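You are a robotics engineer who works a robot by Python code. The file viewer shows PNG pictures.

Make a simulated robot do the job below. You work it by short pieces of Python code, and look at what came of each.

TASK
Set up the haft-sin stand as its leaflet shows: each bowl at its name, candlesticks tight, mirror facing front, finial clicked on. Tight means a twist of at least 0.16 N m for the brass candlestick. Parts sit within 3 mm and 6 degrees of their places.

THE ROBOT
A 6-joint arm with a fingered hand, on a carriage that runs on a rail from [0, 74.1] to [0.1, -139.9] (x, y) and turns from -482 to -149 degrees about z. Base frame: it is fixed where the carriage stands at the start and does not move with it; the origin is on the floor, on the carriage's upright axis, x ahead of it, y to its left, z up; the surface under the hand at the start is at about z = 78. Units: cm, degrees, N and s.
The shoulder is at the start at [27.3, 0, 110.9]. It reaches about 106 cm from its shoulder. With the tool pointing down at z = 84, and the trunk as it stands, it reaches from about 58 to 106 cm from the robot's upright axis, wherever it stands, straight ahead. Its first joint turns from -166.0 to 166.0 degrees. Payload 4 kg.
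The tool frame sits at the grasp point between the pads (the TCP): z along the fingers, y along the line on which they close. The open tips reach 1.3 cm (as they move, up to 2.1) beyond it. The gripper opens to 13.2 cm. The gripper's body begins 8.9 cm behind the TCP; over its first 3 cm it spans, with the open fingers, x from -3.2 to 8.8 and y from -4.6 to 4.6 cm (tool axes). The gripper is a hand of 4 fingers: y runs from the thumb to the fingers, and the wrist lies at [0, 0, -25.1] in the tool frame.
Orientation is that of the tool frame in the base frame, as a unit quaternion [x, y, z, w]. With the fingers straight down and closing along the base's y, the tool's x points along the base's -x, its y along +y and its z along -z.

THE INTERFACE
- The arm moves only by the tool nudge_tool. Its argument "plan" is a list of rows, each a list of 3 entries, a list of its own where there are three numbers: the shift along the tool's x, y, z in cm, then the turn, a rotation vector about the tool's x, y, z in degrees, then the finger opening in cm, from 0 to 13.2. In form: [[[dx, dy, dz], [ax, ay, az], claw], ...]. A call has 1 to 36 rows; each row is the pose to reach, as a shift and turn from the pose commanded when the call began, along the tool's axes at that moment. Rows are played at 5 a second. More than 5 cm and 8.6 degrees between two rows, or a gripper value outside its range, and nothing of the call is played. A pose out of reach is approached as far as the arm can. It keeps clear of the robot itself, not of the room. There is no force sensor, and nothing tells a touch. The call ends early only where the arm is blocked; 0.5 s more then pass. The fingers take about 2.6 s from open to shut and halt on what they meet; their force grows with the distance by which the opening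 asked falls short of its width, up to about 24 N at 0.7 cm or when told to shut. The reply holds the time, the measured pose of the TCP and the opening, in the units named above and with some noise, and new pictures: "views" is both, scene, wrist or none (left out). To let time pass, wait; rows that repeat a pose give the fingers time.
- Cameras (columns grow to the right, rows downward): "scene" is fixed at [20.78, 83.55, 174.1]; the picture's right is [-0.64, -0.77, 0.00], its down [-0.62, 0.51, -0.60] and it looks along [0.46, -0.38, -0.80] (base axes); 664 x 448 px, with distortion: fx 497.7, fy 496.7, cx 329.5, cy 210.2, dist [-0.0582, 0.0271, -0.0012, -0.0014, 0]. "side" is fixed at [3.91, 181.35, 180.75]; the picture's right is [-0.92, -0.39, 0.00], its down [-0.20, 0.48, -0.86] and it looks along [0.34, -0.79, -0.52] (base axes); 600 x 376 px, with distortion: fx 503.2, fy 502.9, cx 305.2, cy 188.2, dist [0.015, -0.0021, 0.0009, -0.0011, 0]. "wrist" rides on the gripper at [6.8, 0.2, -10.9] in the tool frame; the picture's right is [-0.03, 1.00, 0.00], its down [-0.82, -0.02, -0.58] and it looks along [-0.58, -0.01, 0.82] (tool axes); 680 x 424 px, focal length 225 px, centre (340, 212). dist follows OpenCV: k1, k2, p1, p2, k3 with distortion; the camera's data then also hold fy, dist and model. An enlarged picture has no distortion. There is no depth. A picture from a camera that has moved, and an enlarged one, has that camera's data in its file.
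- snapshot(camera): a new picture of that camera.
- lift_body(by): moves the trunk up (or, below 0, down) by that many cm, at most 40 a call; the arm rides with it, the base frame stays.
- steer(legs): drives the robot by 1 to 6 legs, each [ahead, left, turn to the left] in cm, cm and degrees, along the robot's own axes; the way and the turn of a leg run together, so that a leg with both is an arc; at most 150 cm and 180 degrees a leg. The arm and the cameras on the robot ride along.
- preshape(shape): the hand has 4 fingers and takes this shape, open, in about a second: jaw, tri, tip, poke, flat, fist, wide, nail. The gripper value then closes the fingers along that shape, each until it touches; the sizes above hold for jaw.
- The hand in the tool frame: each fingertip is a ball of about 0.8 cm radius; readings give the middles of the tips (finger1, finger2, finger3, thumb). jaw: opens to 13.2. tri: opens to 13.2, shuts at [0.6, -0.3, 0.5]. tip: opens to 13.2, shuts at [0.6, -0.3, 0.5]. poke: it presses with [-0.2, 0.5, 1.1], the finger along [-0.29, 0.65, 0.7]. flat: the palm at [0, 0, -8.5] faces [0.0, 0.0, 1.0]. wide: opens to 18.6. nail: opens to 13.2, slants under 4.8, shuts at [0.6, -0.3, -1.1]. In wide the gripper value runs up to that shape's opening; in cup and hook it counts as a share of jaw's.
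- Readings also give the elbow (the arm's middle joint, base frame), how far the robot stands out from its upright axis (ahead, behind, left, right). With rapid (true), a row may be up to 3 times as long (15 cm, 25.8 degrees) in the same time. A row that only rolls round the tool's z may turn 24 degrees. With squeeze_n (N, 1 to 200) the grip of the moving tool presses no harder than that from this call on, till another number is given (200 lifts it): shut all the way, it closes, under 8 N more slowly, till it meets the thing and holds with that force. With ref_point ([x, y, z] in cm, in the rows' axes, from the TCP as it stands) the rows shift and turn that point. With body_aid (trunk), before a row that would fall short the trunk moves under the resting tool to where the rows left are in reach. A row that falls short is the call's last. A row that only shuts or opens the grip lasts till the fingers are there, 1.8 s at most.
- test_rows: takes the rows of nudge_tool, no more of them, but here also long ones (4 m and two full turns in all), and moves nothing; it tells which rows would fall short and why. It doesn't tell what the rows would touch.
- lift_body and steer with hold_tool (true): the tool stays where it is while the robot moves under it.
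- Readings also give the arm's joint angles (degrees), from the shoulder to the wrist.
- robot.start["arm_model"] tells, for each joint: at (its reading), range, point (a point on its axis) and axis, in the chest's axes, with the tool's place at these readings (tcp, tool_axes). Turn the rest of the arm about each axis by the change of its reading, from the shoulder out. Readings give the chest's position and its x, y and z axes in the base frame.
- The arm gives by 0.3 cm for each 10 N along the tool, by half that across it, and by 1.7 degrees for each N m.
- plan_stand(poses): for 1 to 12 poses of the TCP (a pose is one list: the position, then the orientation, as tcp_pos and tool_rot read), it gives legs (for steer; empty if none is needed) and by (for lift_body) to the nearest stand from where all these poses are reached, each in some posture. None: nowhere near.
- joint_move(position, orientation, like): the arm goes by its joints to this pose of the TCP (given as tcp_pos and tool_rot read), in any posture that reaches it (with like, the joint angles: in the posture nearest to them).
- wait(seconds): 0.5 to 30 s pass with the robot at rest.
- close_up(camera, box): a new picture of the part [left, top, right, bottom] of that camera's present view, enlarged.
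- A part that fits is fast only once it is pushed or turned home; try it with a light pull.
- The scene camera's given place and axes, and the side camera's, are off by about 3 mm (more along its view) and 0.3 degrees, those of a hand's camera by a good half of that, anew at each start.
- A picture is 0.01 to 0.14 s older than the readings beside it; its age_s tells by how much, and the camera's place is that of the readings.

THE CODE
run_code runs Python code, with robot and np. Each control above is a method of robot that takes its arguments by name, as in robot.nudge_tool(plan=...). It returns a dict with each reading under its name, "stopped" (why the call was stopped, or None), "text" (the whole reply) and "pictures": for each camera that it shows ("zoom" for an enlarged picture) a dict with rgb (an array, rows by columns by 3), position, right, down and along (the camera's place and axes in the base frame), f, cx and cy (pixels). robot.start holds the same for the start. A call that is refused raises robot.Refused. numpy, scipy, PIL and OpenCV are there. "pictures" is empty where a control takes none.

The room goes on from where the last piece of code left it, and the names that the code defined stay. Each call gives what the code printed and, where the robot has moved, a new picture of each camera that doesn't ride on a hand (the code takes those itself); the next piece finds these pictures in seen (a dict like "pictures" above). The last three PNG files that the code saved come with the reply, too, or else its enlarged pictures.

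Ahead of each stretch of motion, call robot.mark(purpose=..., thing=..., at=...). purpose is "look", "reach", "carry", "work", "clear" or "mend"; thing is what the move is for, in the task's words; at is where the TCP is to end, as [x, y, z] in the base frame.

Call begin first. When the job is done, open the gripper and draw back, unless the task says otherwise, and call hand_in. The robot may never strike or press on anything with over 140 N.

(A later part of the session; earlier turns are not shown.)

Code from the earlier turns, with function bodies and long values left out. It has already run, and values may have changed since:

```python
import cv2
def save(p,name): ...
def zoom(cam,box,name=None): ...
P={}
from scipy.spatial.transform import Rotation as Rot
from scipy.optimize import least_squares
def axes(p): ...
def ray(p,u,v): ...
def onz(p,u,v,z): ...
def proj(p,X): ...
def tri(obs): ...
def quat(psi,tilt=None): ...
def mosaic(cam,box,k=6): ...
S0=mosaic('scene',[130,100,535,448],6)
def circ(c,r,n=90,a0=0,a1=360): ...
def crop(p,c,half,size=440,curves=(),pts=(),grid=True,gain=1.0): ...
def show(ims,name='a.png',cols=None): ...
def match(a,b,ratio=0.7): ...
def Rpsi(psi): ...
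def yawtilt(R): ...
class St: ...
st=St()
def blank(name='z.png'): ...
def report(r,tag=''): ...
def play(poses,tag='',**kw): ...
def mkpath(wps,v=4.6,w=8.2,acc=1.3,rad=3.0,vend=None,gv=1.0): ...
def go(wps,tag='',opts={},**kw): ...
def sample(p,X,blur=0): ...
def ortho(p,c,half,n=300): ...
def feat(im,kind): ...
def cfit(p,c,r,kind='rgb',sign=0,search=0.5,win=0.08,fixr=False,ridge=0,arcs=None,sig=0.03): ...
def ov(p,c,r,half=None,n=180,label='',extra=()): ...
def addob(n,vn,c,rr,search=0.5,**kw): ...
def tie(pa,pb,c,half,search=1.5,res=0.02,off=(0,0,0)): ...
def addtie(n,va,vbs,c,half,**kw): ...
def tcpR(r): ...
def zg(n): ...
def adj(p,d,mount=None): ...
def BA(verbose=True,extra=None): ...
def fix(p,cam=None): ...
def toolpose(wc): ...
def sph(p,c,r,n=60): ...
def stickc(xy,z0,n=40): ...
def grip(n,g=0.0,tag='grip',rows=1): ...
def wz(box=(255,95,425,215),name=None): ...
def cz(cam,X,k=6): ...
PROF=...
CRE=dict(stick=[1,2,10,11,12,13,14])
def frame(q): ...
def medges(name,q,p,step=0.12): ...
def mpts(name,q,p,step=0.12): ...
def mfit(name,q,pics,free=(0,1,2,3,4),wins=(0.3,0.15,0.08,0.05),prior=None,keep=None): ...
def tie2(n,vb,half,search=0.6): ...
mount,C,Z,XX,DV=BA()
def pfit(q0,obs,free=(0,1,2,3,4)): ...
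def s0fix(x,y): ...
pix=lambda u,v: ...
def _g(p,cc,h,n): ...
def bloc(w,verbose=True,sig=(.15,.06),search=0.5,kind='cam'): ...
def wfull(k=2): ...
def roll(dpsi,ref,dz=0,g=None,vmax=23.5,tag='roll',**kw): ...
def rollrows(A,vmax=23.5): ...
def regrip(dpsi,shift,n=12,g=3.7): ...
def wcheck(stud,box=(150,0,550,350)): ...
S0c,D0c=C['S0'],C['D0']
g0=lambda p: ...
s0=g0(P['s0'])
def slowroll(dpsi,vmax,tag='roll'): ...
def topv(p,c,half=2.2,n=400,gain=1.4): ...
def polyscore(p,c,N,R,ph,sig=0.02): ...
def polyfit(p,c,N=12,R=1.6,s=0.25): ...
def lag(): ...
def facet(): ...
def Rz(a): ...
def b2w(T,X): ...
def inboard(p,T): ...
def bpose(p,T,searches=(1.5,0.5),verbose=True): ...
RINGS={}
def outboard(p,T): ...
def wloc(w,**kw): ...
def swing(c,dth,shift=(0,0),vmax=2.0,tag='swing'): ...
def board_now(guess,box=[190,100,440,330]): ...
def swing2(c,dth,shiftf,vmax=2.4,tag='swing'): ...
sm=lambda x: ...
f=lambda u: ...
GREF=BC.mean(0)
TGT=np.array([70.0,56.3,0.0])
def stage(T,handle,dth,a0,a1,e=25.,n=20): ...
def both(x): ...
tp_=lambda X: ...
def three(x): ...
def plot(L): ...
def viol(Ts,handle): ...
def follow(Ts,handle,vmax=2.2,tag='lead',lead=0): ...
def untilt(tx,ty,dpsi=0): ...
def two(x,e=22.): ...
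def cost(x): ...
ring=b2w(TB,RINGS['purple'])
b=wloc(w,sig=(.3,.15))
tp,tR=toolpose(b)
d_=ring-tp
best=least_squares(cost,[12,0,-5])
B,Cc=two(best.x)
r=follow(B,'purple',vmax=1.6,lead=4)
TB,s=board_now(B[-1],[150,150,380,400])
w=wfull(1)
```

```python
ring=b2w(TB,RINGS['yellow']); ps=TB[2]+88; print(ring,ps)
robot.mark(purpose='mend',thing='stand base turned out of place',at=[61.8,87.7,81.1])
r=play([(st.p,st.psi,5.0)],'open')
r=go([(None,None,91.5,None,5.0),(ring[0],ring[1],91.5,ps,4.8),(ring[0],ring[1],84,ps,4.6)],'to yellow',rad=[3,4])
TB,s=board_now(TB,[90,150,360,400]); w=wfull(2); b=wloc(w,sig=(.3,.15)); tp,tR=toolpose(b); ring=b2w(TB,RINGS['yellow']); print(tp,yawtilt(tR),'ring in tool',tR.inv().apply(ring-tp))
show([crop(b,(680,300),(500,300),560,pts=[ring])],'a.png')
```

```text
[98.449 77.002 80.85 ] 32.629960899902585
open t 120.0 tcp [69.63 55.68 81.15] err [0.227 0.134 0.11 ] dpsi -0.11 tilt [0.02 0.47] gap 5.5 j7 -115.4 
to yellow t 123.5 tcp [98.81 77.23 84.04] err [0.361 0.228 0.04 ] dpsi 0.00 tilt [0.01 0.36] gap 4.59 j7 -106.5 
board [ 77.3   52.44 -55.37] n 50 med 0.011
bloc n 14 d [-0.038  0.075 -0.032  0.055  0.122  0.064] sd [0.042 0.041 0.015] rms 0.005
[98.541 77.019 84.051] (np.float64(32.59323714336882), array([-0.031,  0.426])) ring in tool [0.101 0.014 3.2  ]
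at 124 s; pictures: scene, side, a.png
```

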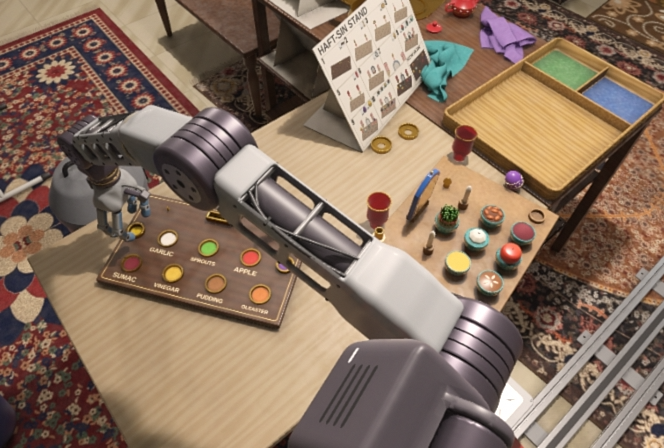

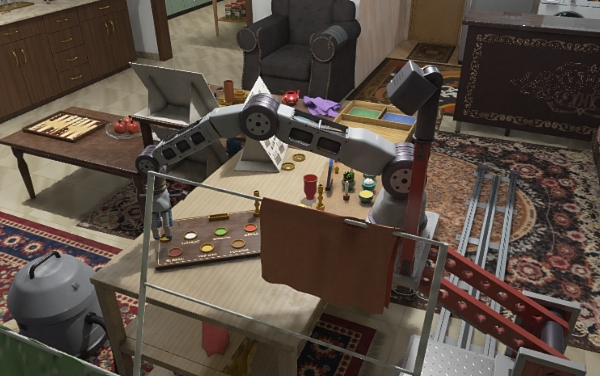

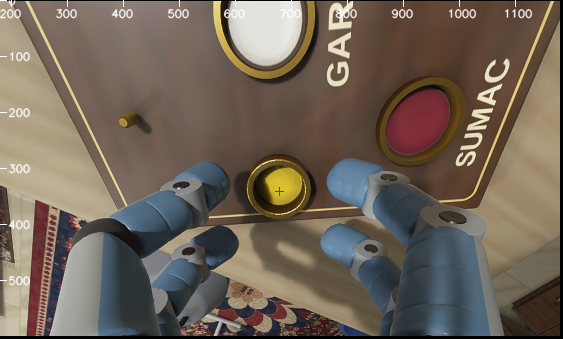

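```python
untilt(0,0.3); st.p=tp.copy()
r=go([(ring[0],ring[1],81.08,None,4.3,1.3)],'down')
r=grip(200,2.0)
def plan1(e=22.):
    f=lambda x:stage(TB,'yellow',-TB[2]+x[2],x[0],x[1],e=e,n=12)
    c=lambda x:np.r_[1.0*(f(x)[-1][:2]-TGT[:2]),viol(f(x),'yellow'),0.02*x[:2],0.6*x[2]]
    s=least_squares(c,[-5,-5,0]); print(s.x,s.cost,f(s.x)[::4].round(1).tolist()); return f(s.x)
Cc=plan1()
r=follow(Cc[:7],'yellow',vmax=2.0,lead=8); print(r['fingertips'],Cc[6])
TB,s=board_now(Cc[6],[90,150,380,430]); w=wfull(1); show([crop(s,(435,420),(435,420),424),w['rgb']],'a.png')
```

```text
down t 124.5 tcp [98.48 77.11 81.26] err [0.033 0.11  0.18 ] dpsi 0.00 tilt [ 0.1  -0.33] gap 4.3 j7 -105.8 
grip t 125.8 tcp [98.49 77.21 81.14] err [0.043 0.21  0.06 ] dpsi 0.11 tilt [ 0.1  -0.33] gap 2.45 j7 -105.9 
[[1.77, 1.45, 0.33], [-1.93, 1.4, 0.26], [-1.79, -1.66, 0.33], [1.93, -1.6, 0.32]]
[ -8.417 -11.087  -0.005] 0.03881684608978322 [[77.3, 52.4, -55.4], [75.5, 54.7, -36.9], [72.9, 56.1, -18.5], [70.0, 56.3, -0.0]]
lead t 129.1 tcp [82.01 87.16 81.17] err [0.396 0.02  0.09 ] dpsi 0.08 tilt [0.51 0.07] gap 2.27 j7 -128.6 
[[1.77, 1.45, 0.33], [-1.78, 1.48, 0.38], [-1.84, -1.9, 0.4], [1.91, -1.69, 0.4]] [ 74.3    55.569 -27.687]
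board [ 76.06  55.24 -25.39] n 44 med 0.007
at 129 s; pictures: scene, side, a.png
```

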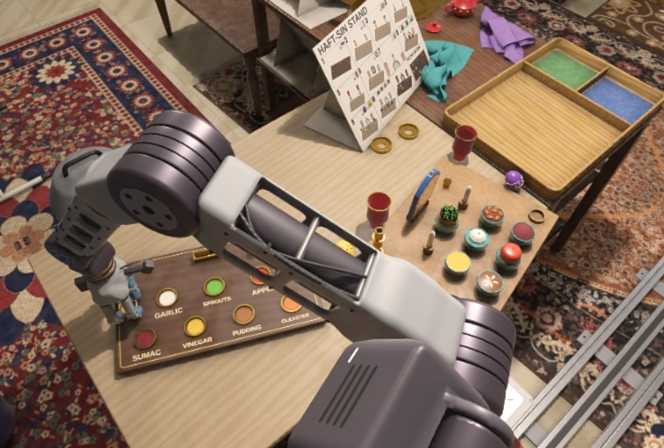

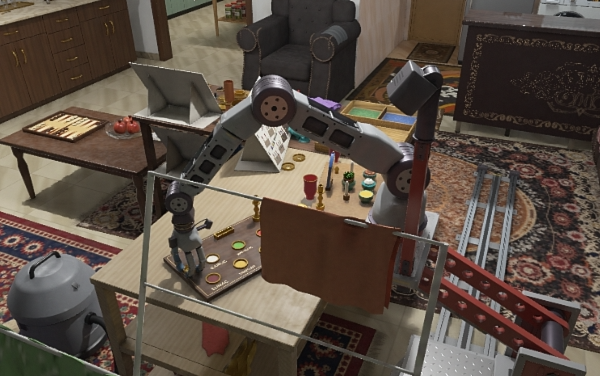

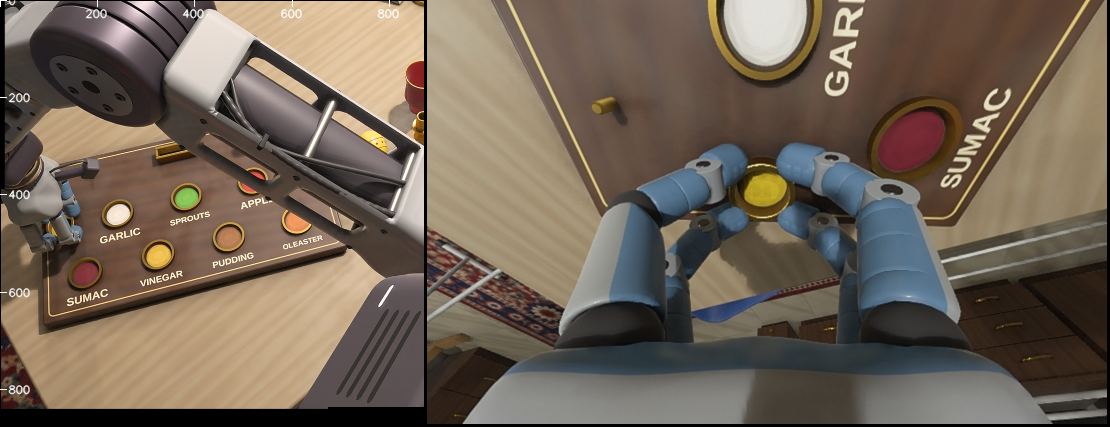

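```python
Cc=plan1(25.)
r=follow(Cc[:9],'yellow',vmax=2.0,lead=-5); print(r['fingertips'],Cc[8])
w=wfull(2); T0=Cc[8].copy()
TB,s=board_now(T0,[110,190,400,448]); show([crop(s,(435,387),(435,387),424),cv2.resize(w['rgb'],None,fx=.45,fy=.45,interpolation=cv2.INTER_AREA)],'a.png')
```

```text
[-12.454   2.717   0.129] 0.06176762924367682 [[76.1, 55.2, -25.4], [73.6, 54.3, -16.9], [71.8, 54.6, -8.4], [70.2, 56.3, 0.1]]
lead t 131.7 tcp [68.15 86.9  81.06] err [ 0.328  0.052 -0.02 ] dpsi 0.18 tilt [0.34 0.13] gap 2.41 j7 -133.0 
[[1.76, 1.33, 0.21], [-1.76, 1.53, 0.26], [-1.82, -1.77, 0.3], [1.91, -1.69, 0.4]] [71.846 54.574 -8.376]
board [73.34 54.93 -5.83] n 35 med 0.005
at 132 s; pictures: scene, side, a.png
```

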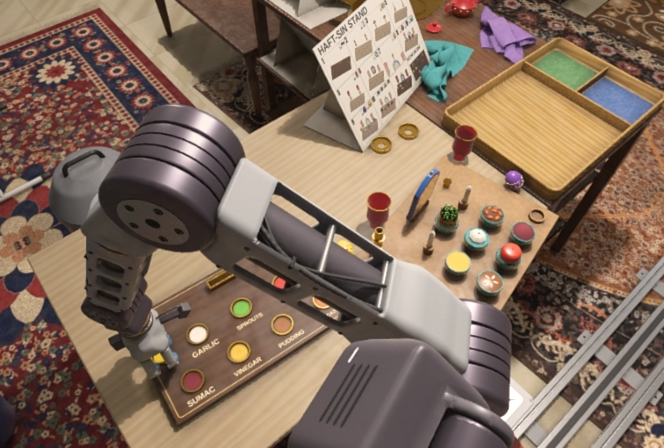

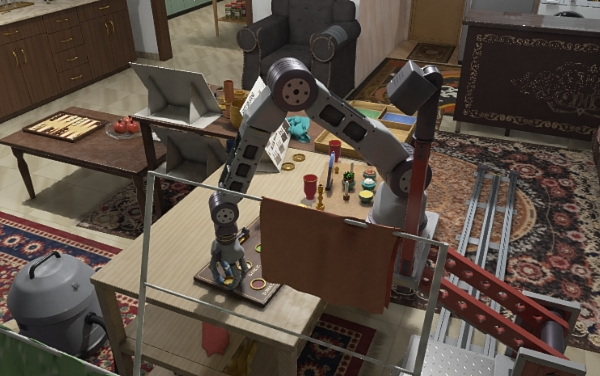

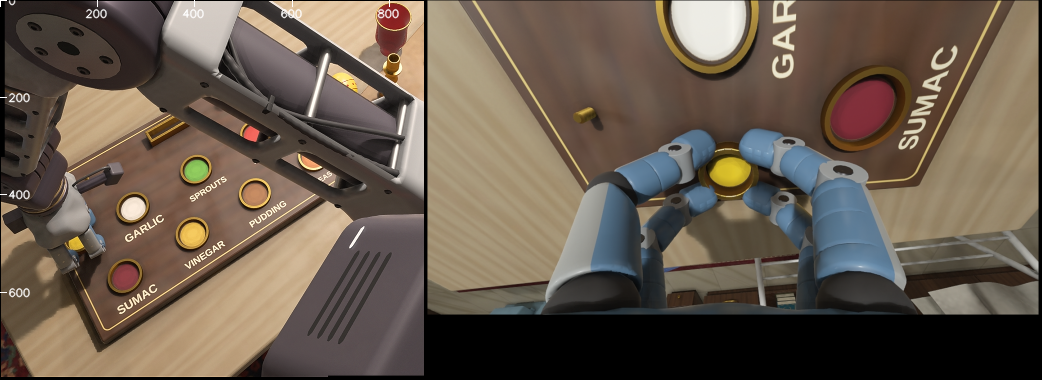

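```python
ring=b2w(TB,RINGS['yellow']); d_=np.array([61.9,87.6])-ring[:2]; print(d_)
n=9; ts=sm(np.arange(1,n+1)/n)
r=play([(st.p+np.r_[d_,0]*t,st.psi-6*sm(2.5*(i+1)/n),st.g) for i,t in enumerate(ts)],'lead'); print(r['fingertips'])
TB,s=board_now([71,56,1],[110,190,400,448]); print('centre',b2w(TB,GREF),'was',GREF); show([crop(s,(435,387),(435,387),424)],'a.png')
```

```text
[-6.48   0.644]
lead t 134.0 tcp [61.72 87.58 81.21] err [0.379 0.088 0.13 ] dpsi 0.31 tilt [ 0.48 -0.07] gap 2.43 j7 -121.0 
[[1.81, 1.24, 0.19], [-1.85, 1.03, 0.08], [-1.79, -1.94, 0.42], [1.92, -1.83, 0.43]]
board [72.13 56.48  3.51] n 35 med 0.004
centre [62.27  69.247 79.741] was [60.908 68.874 79.741]
at 134 s; pictures: scene, side, a.png
```

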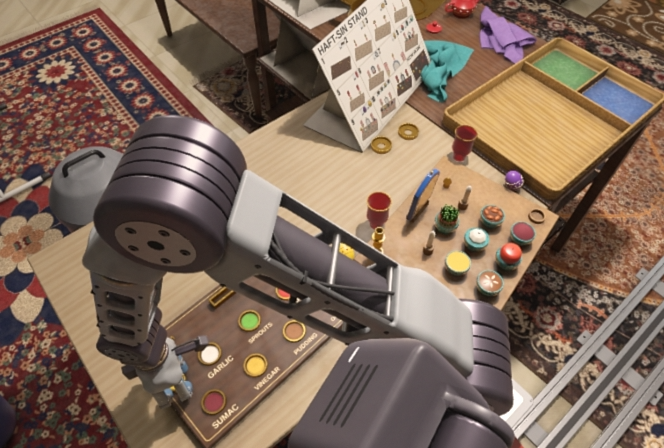

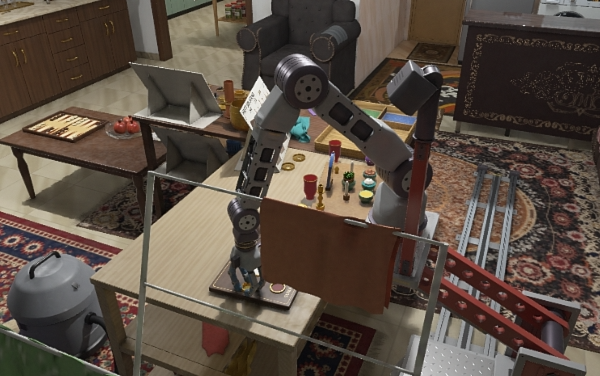

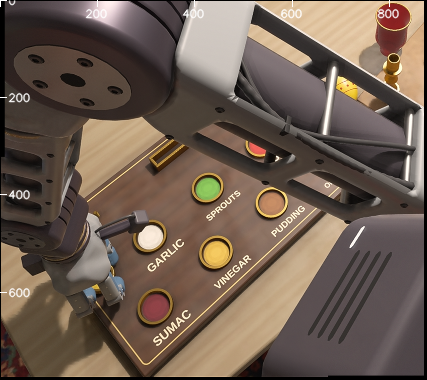

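```python
S20=fix(mosaic('scene',[290,0,490,170],4)); D20=fix(mosaic('side',[215,65,325,185],6))
save(S20,'a.png'); save(D20,'b.png')
```

```text
at 134 s; pictures: a.png, b.png
```

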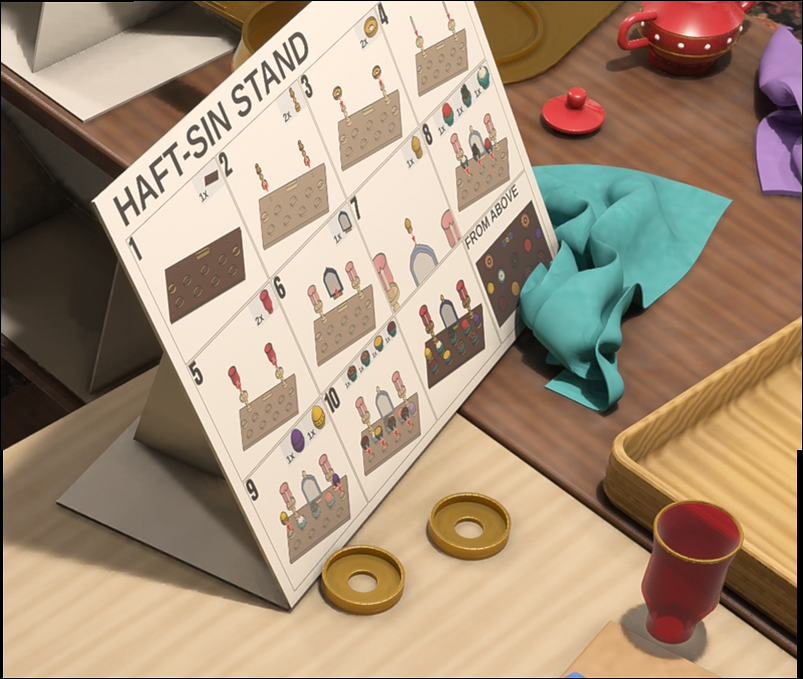

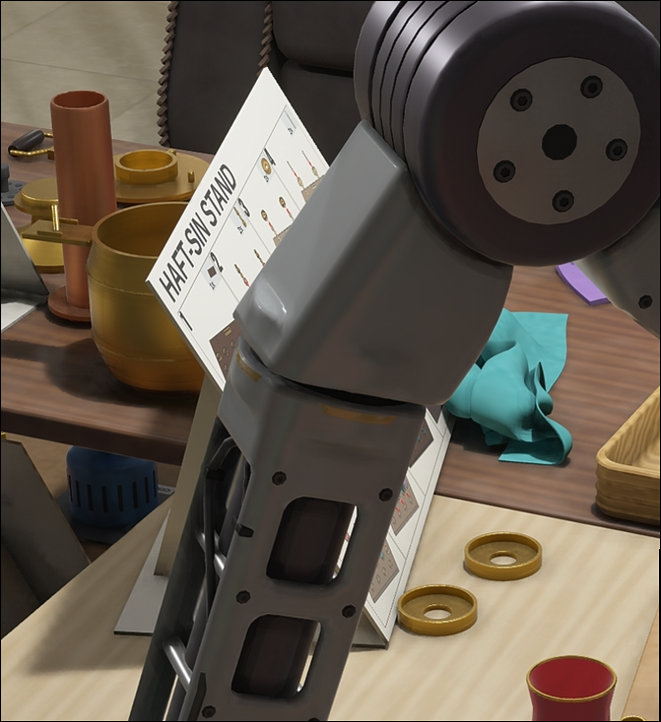

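```python
from scipy.spatial.transform import Slerp
footL=onz(S20,291,609,78.0); f2=onz(S20,457,412,78.0); topL,e=tri([(S20,92,202),(D20,146,279)]); baseLB=onz(S20,57,502,78.1)
ed=(footL-f2)/np.linalg.norm(footL-f2); up=topL-footL; up-=ed*(up@ed); up/=np.linalg.norm(up)
print(footL,topL,e,baseLB,'edge dir',ed,np.degrees(np.arctan2(ed[1],ed[0])),'up',up,(topL-footL)@ed, 'topR',onz(D20,265,67,topL[2]))
f0=onz(S0c,*proj(S0c,onz(s0,198,248,78.0)),78.0); print('orig',onz(s0,198,248,78.0),onz(s0,337,168,78.0))
def Rcard(yaw=0):
    z=-ed; x=up; return Rz(yaw)*Rot.from_matrix(np.stack([x,np.cross(z,x),z],1))
nrm=np.cross(-ed,up)
GP=footL+up*12-ed*2.6-nrm*0.15; print('grip',GP,'normal',nrm)
def rowsR(poses):
    Ri=st.R.inv(); return [[[float(x) for x in Ri.apply(np.array(p)-st.p)],[float(x) for x in (Ri*R).as_rotvec(degrees=True)],float(g)] for p,R,g in poses]
Rc=Rcard(); END=GP+np.array([87.6-footL[0]+0.2,68.0-footL[1]-2.1,0])
T=[(st.p+[0,0,14],st.R,5),([82,55,103],Slerp([0,1],Rot.concatenate([st.R,Rc]))(0.5),5),(GP+ed*9+[0,0,3],Rc,5),(GP,Rc,5),((GP+END)/2+[1.5,0,0],Rcard(-10),0),(END,Rcard(-13),0),(END+[-0.5,5.5,0],Rcard(-13),5)]
print(END); r=robot.test_rows(plan=rowsR(T)); print(r['text'])
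```

```text
[84.588 19.129 78.   ] [ 98.738  23.926 104.486] [0.045 0.045] [102.688  24.94   78.1  ] edge dir [-0.288  0.958  0.   ] 106.76249447413932 up [0.47  0.142 0.871] 0.5128683271358423 topR [110.97  -16.058 104.486]
orig [86.527 68.829 78.   ] [84.544 27.607 78.   ]
grip [91.106 18.377 88.38 ] normal [-0.834 -0.251  0.491]
[94.318 65.148 88.38 ]
every row is in reach
fingertips at the last pose, as now bent (base frame): [[93.7, 70.5, 90.5], [92.1, 70.5, 87.2], [94.6, 70.3, 85.8], [96.5, 70.5, 89.1]]
at 134 s; pictures: scene, side
```

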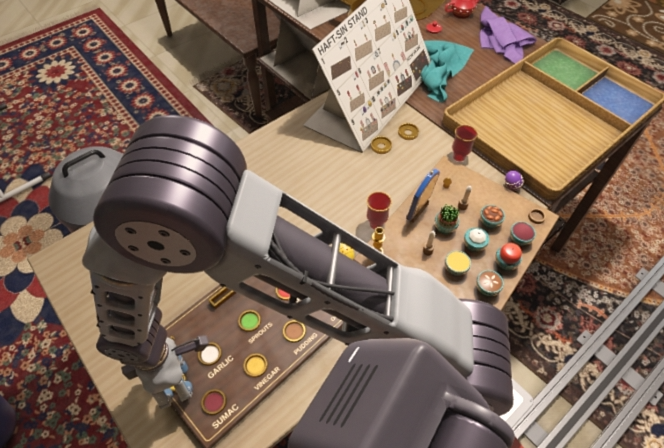

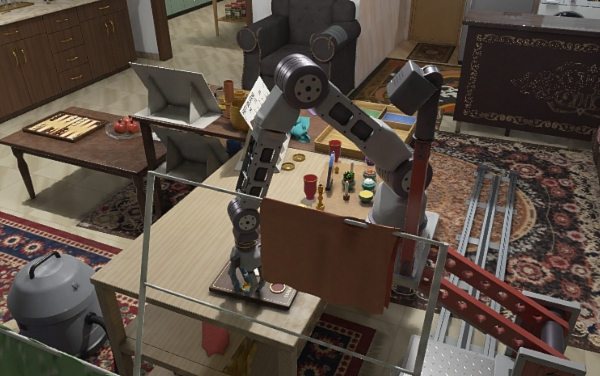

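```python
def playR(poses,tag='',**kw):
    for i in range(0,len(poses),36):
        ch=poses[i:i+36]; r=robot.nudge_tool(plan=rowsR(ch),**kw); st.last=r
        st.p=np.array(ch[-1][0],float); st.R=ch[-1][1]; st.g=ch[-1][2]; ps=yawtilt(st.R)[0]; st.psi+=((ps-st.psi)+180)%360-180
        e=(Rot.from_quat(r['tool_rot'])*st.R.inv()).as_rotvec(degrees=True)
        print(tag,'t',r['clock'],'tcp',r['tcp_pos'],'err',np.array(r['tcp_pos'])-st.p,'rot err',e.round(2),'gap',r['finger_gap'],r['joint angles'],'STOP:'+str(r['stopped']) if r['stopped'] else '')
        if r['stopped']: print(r['text']); raise RuntimeError('stopped')
    return r
def mkpathR(wps,v=4.4,w=7.5,acc=1.2,rad=4.0,gv=1.0):
    """wps: (pos,R,g[,vmax])"""
    Q=[(st.p,st.R,st.g)]+[(np.array(q[0],float),q[1],q[2]) for q in wps]; Vv=[q[3] if len(q)>3 else v for q in wps]
    def mix(a,b,t): return (a[0]+(b[0]-a[0])*t,a[1]*Rot.from_rotvec((a[1].inv()*b[1]).as_rotvec()*t),a[2]+(b[2]-a[2])*t)
    pts=[Q[0]]; vs=[]; cur=Q[0]; ts=np.linspace(0,1,31)[1:]
    for i in range(1,len(Q)):
        if i<len(Q)-1:
            rr=rad[i-1] if np.ndim(rad) else rad
            a=mix(Q[i],Q[i-1],min(.5,rr/(np.linalg.norm(Q[i][0]-Q[i-1][0])+1e-9))); b=mix(Q[i],Q[i+1],min(.5,rr/(np.linalg.norm(Q[i][0]-Q[i+1][0])+1e-9)))
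            pts+=[mix(cur,a,t) for t in ts]+[mix(mix(a,Q[i],t),mix(Q[i],b,t),t) for t in ts]; vs+=[Vv[i-1]]*30+list(Vv[i-1]+(Vv[i]-Vv[i-1])*ts); cur=b
        else: pts+=[mix(cur,Q[i],t) for t in ts]; vs+=[Vv[i-1]]*30
    dl=np.array([np.linalg.norm(b[0]-a[0]) for a,b in zip(pts,pts[1:])]); da=np.array([np.degrees((a[1].inv()*b[1]).magnitude()) for a,b in zip(pts,pts[1:])]); dg=np.abs(np.diff([p[2] for p in pts]))
    ds=np.maximum.reduce([dl,da/w*v,dg/gv*v,np.full(len(dl),1e-6)]); lim=np.r_[0.25,np.minimum(v,np.array(vs)*ds/np.maximum(dl,1e-9))]; lim=np.maximum(lim,0.05); lim[-1]=0.2
    for i in range(1,len(lim)): lim[i]=min(lim[i],np.sqrt(lim[i-1]**2+2*acc*ds[i-1]))
    for i in range(len(lim)-2,-1,-1): lim[i]=min(lim[i],np.sqrt(lim[i+1]**2+2*acc*ds[i]))
    t=np.r_[0,np.cumsum(2*ds/(lim[1:]+lim[:-1]))]; n=int(np.ceil(t[-1]-1e-6)); out=[]
    for x in np.interp(np.arange(1,n+1)*t[-1]/n,t,np.arange(len(t))):
        k=min(int(x),len(pts)-2); out.append(mix(pts[k],pts[k+1],x-k))
    return out
def goR(wps,tag='',opts={},**kw): return playR(mkpathR(wps,**kw),tag,**opts)
robot.mark(purpose='mend',thing='leaflet pushed out of place',at=[float(x) for x in GP])
r=play([(st.p,st.psi,5.0)],'open')
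sl=Slerp([0,1],Rot.concatenate([st.R,Rc]))
PRE=GP+ed*5.6+up*2.5
pp=mkpathR([(st.p+[0,0,9],st.R,5),([80,64,101],sl(0.35),5),([88.5,40,100],sl(0.88),5),(PRE+ed*3+up*2,Rc,5),(PRE,Rc,5,2.0)],rad=[4,8,6,2])
wr=np.array([p+R.apply([0,0,-25.1]) for p,R,g in pp]); print(len(pp),np.linalg.norm(wr-[72.1,56.5,89.5],axis=1).min(), robot.test_rows(plan=rowsR(pp[:36]))['text'])
r=playR(pp,'to leaflet')
w=wfull(1); s=cz('scene',GP,4); show([w['rgb'],s['rgb']],'a.png')
```

```text
open t 135.8 tcp [61.38 87.63 81.2 ] err [0.039 0.138 0.12 ] dpsi 0.15 tilt [-0.07  0.09] gap 5.26 j7 -121.7 
24 12.71396213729598 every row is in reach
fingertips at the last pose, as now bent (base frame): [[88.9, 23.1, 93.8], [87.3, 22.6, 90.6], [93.3, 24.4, 87.1], [94.5, 24.8, 90.5]]
to leaflet t 141.1 tcp [90.6, 24.15, 90.68] err [-0.067  0.057  0.123] rot err [ 0.19 -0.11  0.2 ] gap 5.02 [8.8, 65.6, 0.0, 94.8, -113.4, 81.8, -137.1]
at 141 s; pictures: scene, side, a.png
```

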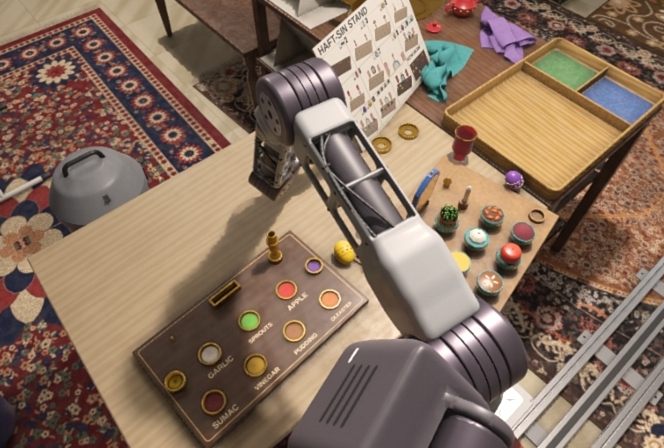

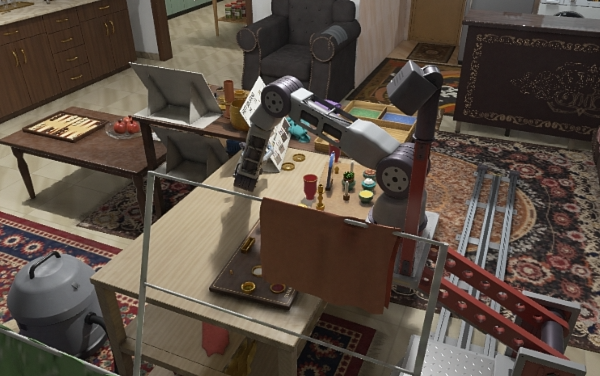

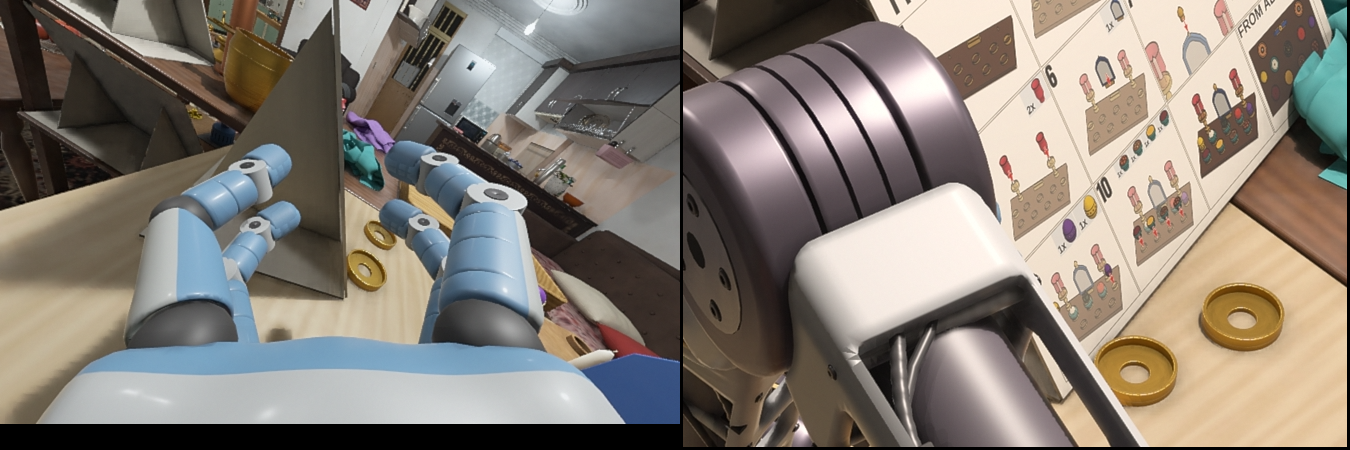

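```python
G2=GP+nrm*0.2
r=goR([(G2,Rc,3.5,1.8)],'in')
r=playR([(st.p,st.R,0)],'pinch',squeeze_n=12); print(r['fingertips'])
END=np.array([86.0+6.0+0.25,68.3-2.8,G2[2]])
MID=G2+[-0.6,18,0.05]
r=goR([(MID,Rcard(-5.5),0,2.5)],'draw',acc=0.5); print(r['fingertips'])
w=wfull(1); s=cz('scene',[92,15,85],3); show([w['rgb'],s['rgb']],'a.png')
```

```text
in t 142.6 tcp [90.94, 18.27, 88.54] err [ 0.001 -0.056  0.062] rot err [ 0.28 -0.27  0.23] gap 3.35 [14.7, 68.9, 0.0, 90.4, -118.8, 79.5, -137.2] 
pinch t 144.5 tcp [90.94, 18.29, 88.56] err [ 0.001 -0.036  0.082] rot err [ 0.31 -0.2   0.17] gap 0.13 [14.6, 68.9, 0.0, 90.5, -118.8, 79.5, -137.2] 
[[1.75, 0.79, 0.48], [-1.76, 0.84, 0.46], [-1.8, -0.68, 0.52], [1.81, -0.81, 0.47]]
draw t 147.3 tcp [90.31, 36.32, 88.55] err [-0.029 -0.006  0.022] rot err [-0.16 -0.03  0.11] gap 0.0 [-3.8, 69.3, 0.0, 89.6, -96.2, 87.8, -140.3] 
[[1.81, 0.69, 0.5], [-1.76, 0.72, 0.51], [-1.73, -0.64, 0.34], [1.88, -0.68, 0.52]]
at 147 s; pictures: scene, side, a.png
```

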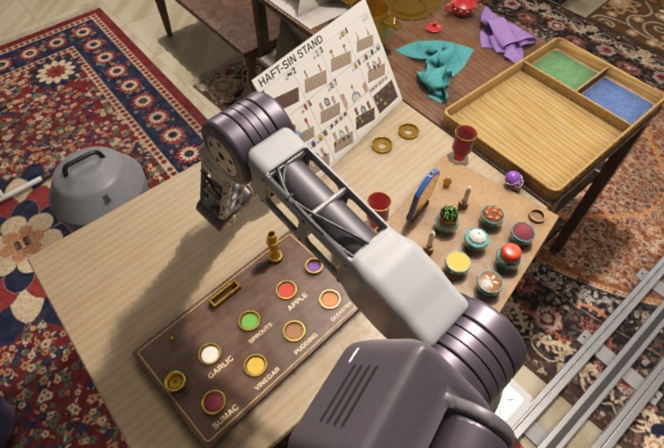

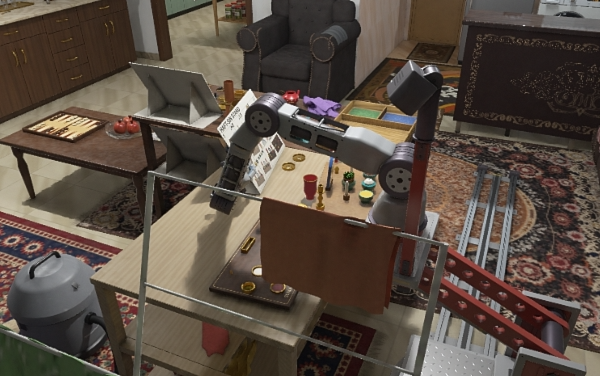

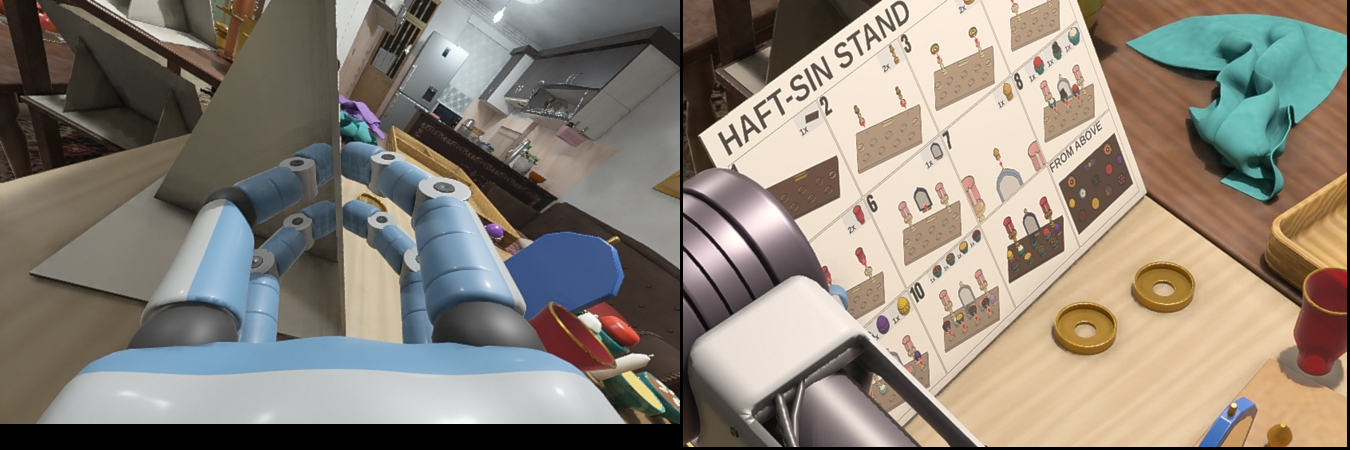

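```python
pp=mkpathR([(END,Rcard(-15),0,2.5)],acc=0.5); print(robot.test_rows(plan=rowsR(pp+[(END+[-0.3,5,0.5],Rcard(-9),5)]))['text'][:200])
r=playR(pp,'draw'); print(r['fingertips'])
s=fix(mosaic('scene',[120,40,350,260],2)); save(s,'a.png')
```

```text
every row is in reach
fingertips at the last pose, as now bent (base frame): [[92.3, 70.1, 90.8], [90.6, 69.8, 87.7], [91.7, 70.1, 87.1], [93.6, 70.3, 90.2]]
draw t 151.0 tcp [92.27, 65.56, 88.63] err [0.02  0.06  0.152] rot err [-0.18  0.49 -0.18] gap 0.06 [-27.3, 84.7, 0.0, 47.6, -71.4, 109.6, -164.3] 
[[1.81, 0.69, 0.5], [-1.76, 0.72, 0.51], [-1.86, -0.57, 0.53], [1.94, -0.61, 0.35]]
at 151 s; pictures: scene, side, a.png
```

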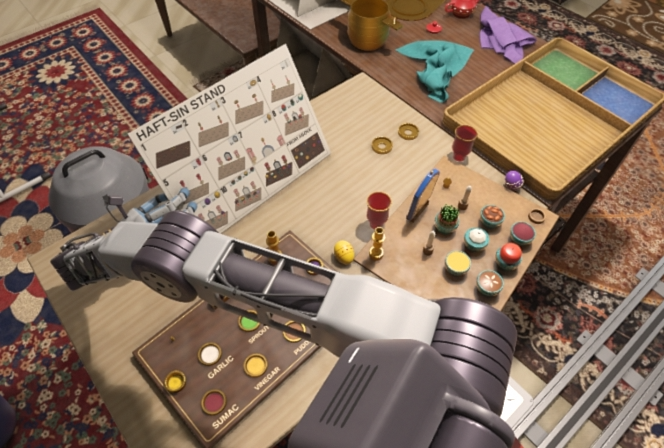

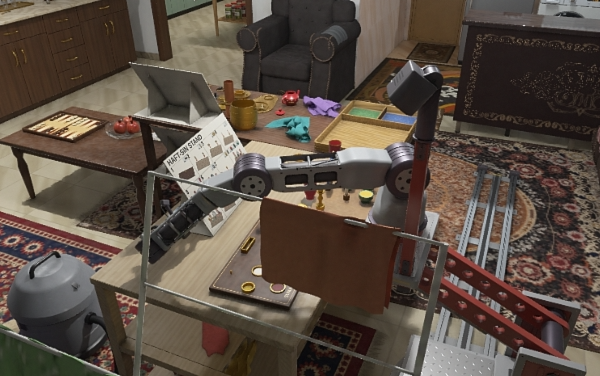

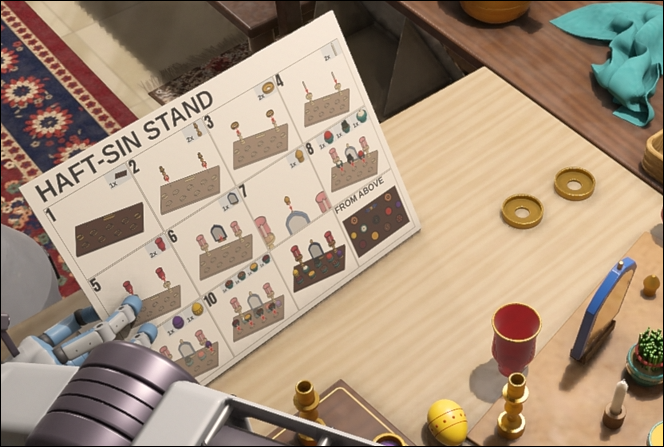

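```python
print('now: right foot',onz(s,421,230,78),'edge',onz(s,200,385,78),'top',onz(s,19,186,104.45),onz(s,332,10,104.45))
print('was: feet',onz(S0c,*proj(S0,onz(P['s0'],198,248,78)),78),onz(S0c,*proj(S0,onz(P['s0'],337,168,78)),78),'top',onz(s0,135,133,104.45),onz(s0,297,55,104.45))
show([crop(S0c,[85.3,27.5,78],(60,60),240),crop(S0c,[86.5,68.8,78],(60,60),240)],'a.png')
```

```text
now: right foot [89.436 26.175 78.   ] edge [87.151 62.151 78.   ] top [101.126  68.997 104.45 ] [104.362  27.361 104.45 ]
was: feet [86.527 68.829 78.   ] [84.544 27.607 78.   ] top [100.832  68.458 104.45 ] [100.115  27.179 104.45 ]
at 151 s; pictures: a.png
```

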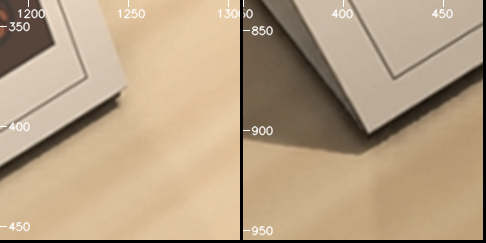

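```python
robot.mark(purpose='mend',thing='red shade pushed out of place',at=[65.2,32.4,85.5])
r=playR([(st.p,st.R,3.2)],'open',squeeze_n=200)
Ra=Rcard(-10); sl=Slerp([0,1],Rot.concatenate([Ra,Rpsi(45)]))
pp=mkpathR([(END+[-0.4,5.5,0.6],Ra,4.5,2.0),([86,73,97],sl(0.3),6),([76,60,103],sl(0.9),7),([69,44,102],Rpsi(-25),7),([65.2,33,100],Rpsi(-84),7),([65.2,32.4,92],Rpsi(-90),7)],rad=[2,5,6,6,3])
print(len(pp),robot.test_rows(plan=rowsR(pp[:36]))['text'][:150])
r=playR(pp,'to shade B'); st.psi=-90
w=wfull(2); save(w,'a.png')
```

```text
open t 152.6 tcp [92.4, 65.5, 88.36] err [ 0.15   0.    -0.118] rot err [-0.25  0.31 -0.22] gap 3.16 [-27.3, 84.8, 0.0, 47.6, -71.4, 109.5, -164.0] 
38 would fall short: row 32, 33, 34, 35, 36 (row 32: joint 3 at its end (1 is at the shoulder); short by 0.7 cm and 145.0 degrees; another posture of the
to shade B t 160.3 tcp [65.32, 32.53, 94.5] err [ 0.12  -0.077 -0.262] rot err [-0.16 -0.16 -0.13] gap 6.91 [32.8, 22.8, 0.0, 122.9, 0.1, 34.1, -33.8] 
to shade B t 161.1 tcp [65.16, 32.36, 91.89] err [-0.04 -0.04 -0.11] rot err [-0.08 -0.08  0.16] gap 6.91 [33.0, 25.9, 0.0, 123.5, 0.0, 30.7, -32.1]
at 161 s; pictures: scene, side, a.png
```

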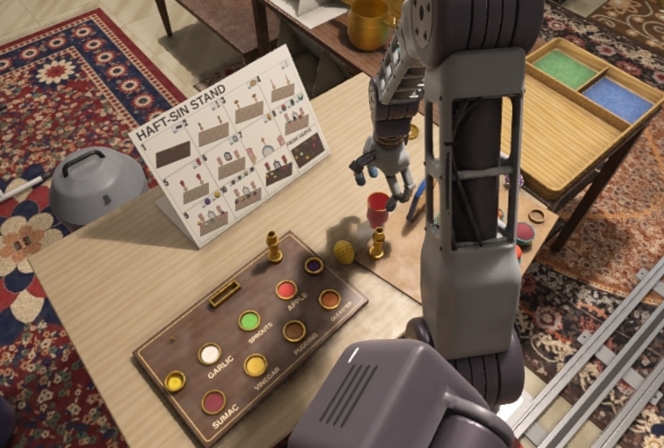

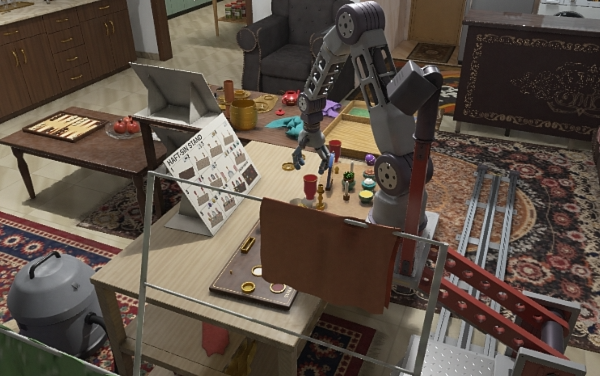

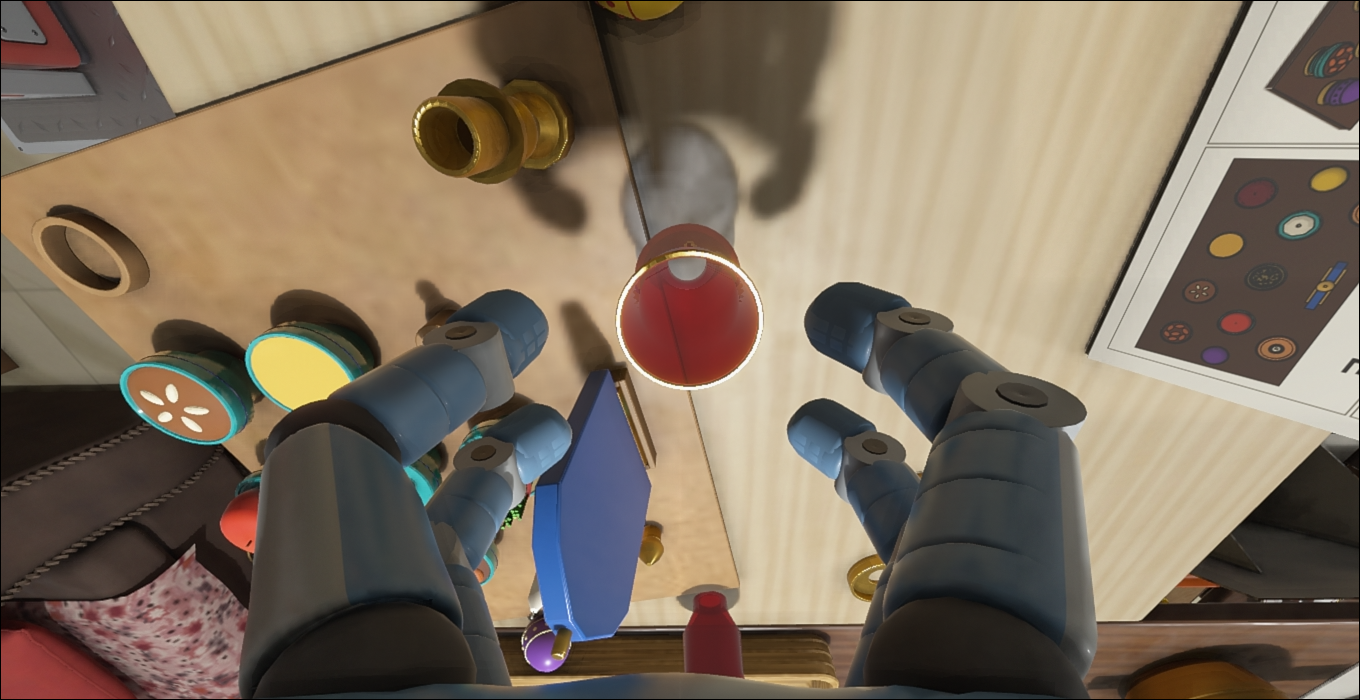

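```python
def rel(w,X):
    """world point as seen in w -> the commanded TCP position that puts the TCP on it"""
    tp,tR=toolpose(w); return st.p+(np.array(X)-tp)
wzz=wz((283,100,396,200)); tp,tR=toolpose(wzz)
c,r_,e=cfit(wzz,[65.4,32.6,86.73],2.66,kind='green',ridge=0.2,search=0.6); print('rim',c,r_,e,'tool',tp)
s=cz('scene',[65,34,82],4); c2,r2,e2=cfit(s,c,2.66,kind='green',ridge=0.2,search=0.5); print(c2,r2,e2)
se=cz('scene',[63.5,44,80]); 
show([crop(wzz,c,(300,212),480,curves=[circ(c,r_)]),ortho(se,[63.5,44,80.1],4.5,340)],'a.png')
shB=c.copy(); tgt=rel(wzz,[c[0],c[1],77.96+7.0+0.5]); print(tgt)
r=go([(tgt[0],tgt[1],89,None,7.0),(*tgt,None,6.4,1.6)],'down',rad=1.5)
r=grip(6,3.6)
```

```text
rim [65.503 32.049 86.73 ] 2.6646343026681847 0.005270214799865558 tool [65.092 32.25  91.91 ]
[65.575 32.092 86.73 ] 2.6781077657041426 0.0053007921562491685
[65.611 32.198 85.55 ]
down t 162.5 tcp [65.46 32.22 85.42] err [-0.151  0.022 -0.13 ] dpsi 0.16 tilt [ 0.08 -0.08] gap 6.33 j7 -31.8 
grip t 164.0 tcp [65.48 32.19 85.42] err [-0.131 -0.008 -0.13 ] dpsi 0.16 tilt [ 0.08 -0.08] gap 3.48 j7 -31.8 
[[1.85, 2.55, 0.53], [-1.86, 2.64, 0.59], [-1.79, -2.56, 0.6], [1.99, -2.55, 0.51]]
at 164 s; pictures: scene, side, a.png
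```

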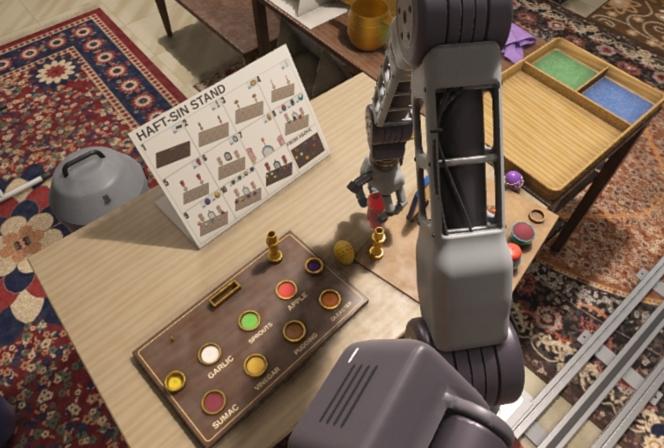

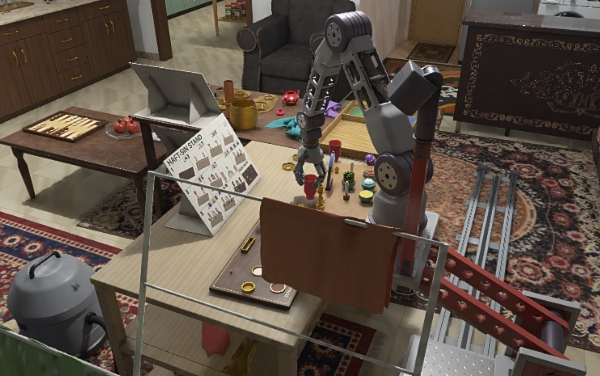

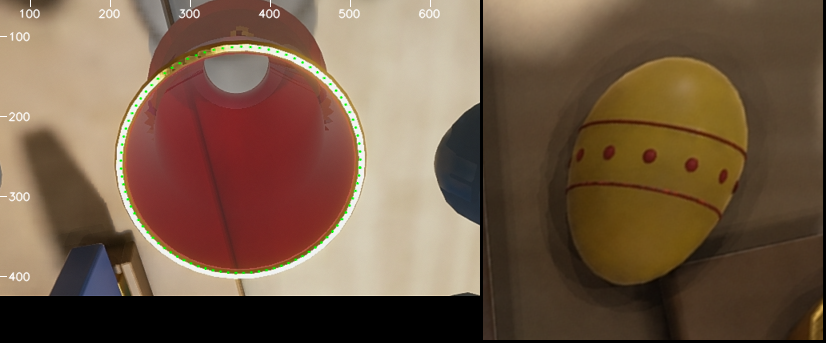

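```python
robot.mark(purpose='mend',thing='red shade pushed out of place',at=[82,42,85.5])
z0=st.p[2]
r=go([(st.p[0]+0.3,None,z0+1.5,None,None,1.0),(68,33.5,z0+3.2,None,None),(82,42,z0+3.0,None,None),(82,42,z0+0.05,None,None,0.7)],'shade aside',rad=[0.7,1.5,2.0],acc=0.8)
print(r['fingertips']); s=cz('scene',[82,42,82]); d=cz('side',[82,42,82])
q,e=mfit('shade',[81.9,41.9,78,0,0],[s,d],wins=(0.4,0.2,0.1,0.06)); print(q,e)
show([crop(s,[82,42,82.4],(150,150),360,curves=[mpts('shade',q,s,0.3)]),crop(d,[82,42,82.4],(105,105),360,curves=[mpts('shade',q,d,0.3)])],'a.png')
```

```text
shade aside t 167.0 tcp [81.98 42.03 85.59] err [-0.02  0.03 -0.01] dpsi 0.16 tilt [ 0.08 -0.08] gap 3.61 j7 -14.4 
[[1.8, 2.58, 0.52], [-1.82, 2.56, 0.52], [-1.89, -2.54, 0.55], [1.92, -2.5, 0.62]]
[81.945 41.659 78.086  0.032  2.646] 0.012224332381247252
at 167 s; pictures: scene, side, a.png
```

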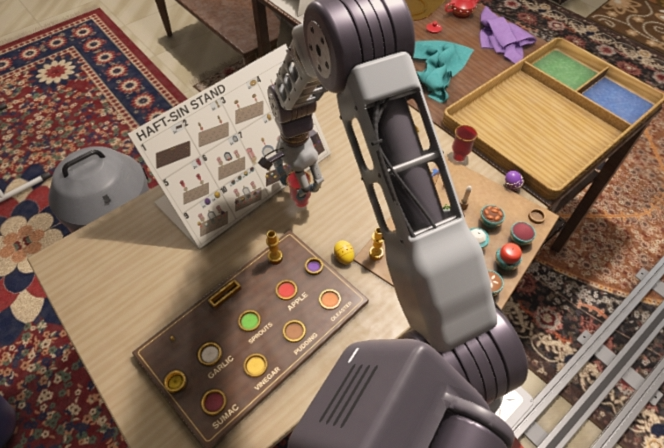

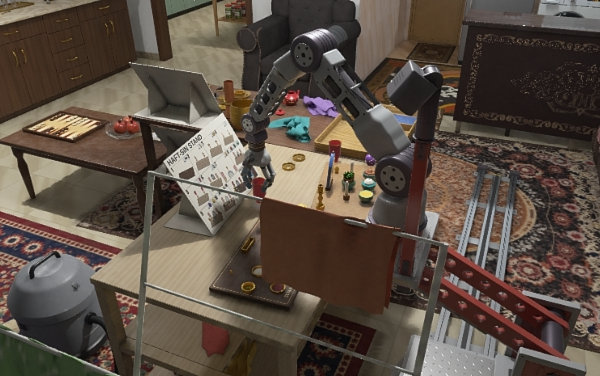

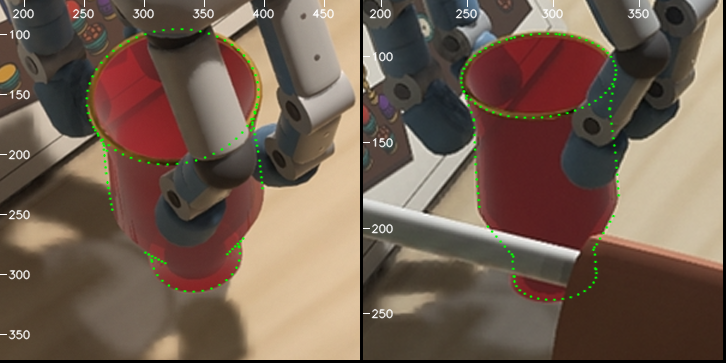

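```python
r=play([(st.p+[0,0,-0.12],st.psi,st.g)],'touch')
r=play([(st.p,st.psi,6.4)],'open')
robot.mark(purpose='mend',thing='yellow egg knocked over',at=[63.5,44,80.6])
r=go([(None,None,92,None,6.6),(63.6,44,92,-105,6.6),(63.6,44,87,-105,6.6)],'to egg',rad=[2.5,2.5])
PROF['egg']=[(0,0),(0,0.7)]+[(h,2.1*np.sqrt(1-((h-2.3)/(2.45 if h<2.3 else 3.1))**2)) for h in [0.2,0.5,0.9,1.3,1.8,2.3,2.8,3.3,3.8,4.3,4.7,5.0,5.2,5.35]]+[(5.4,0)]; CRE['egg']=[]
wzz=wz((283,100,396,200)); tp,tR=toolpose(wzz); print(tp)
ep=C['D0']
show([ortho(wzz,[63.5,44,80.1],4,400),crop(ep,(1019,231),(50,50),400),crop(S0c,[59.5,41.5,81],(80,80),400)],'a.png')
```

```text
touch t 167.6 tcp [82.   42.03 85.49] err [0.   0.03 0.01] dpsi 0.16 tilt [ 0.08 -0.08] gap 3.48 j7 -14.4 
open t 168.5 tcp [82.   42.04 85.5 ] err [0.   0.04 0.02] dpsi 0.16 tilt [ 0.08 -0.08] gap 6.28 j7 -14.4 
to egg t 171.0 tcp [63.67 44.06 86.9 ] err [ 0.07  0.06 -0.1 ] dpsi 0.21 tilt [0.18 0.14] gap 6.51 j7 -3.9 
[63.6   44.125 86.897]
at 171 s; pictures: scene, side, a.png
```

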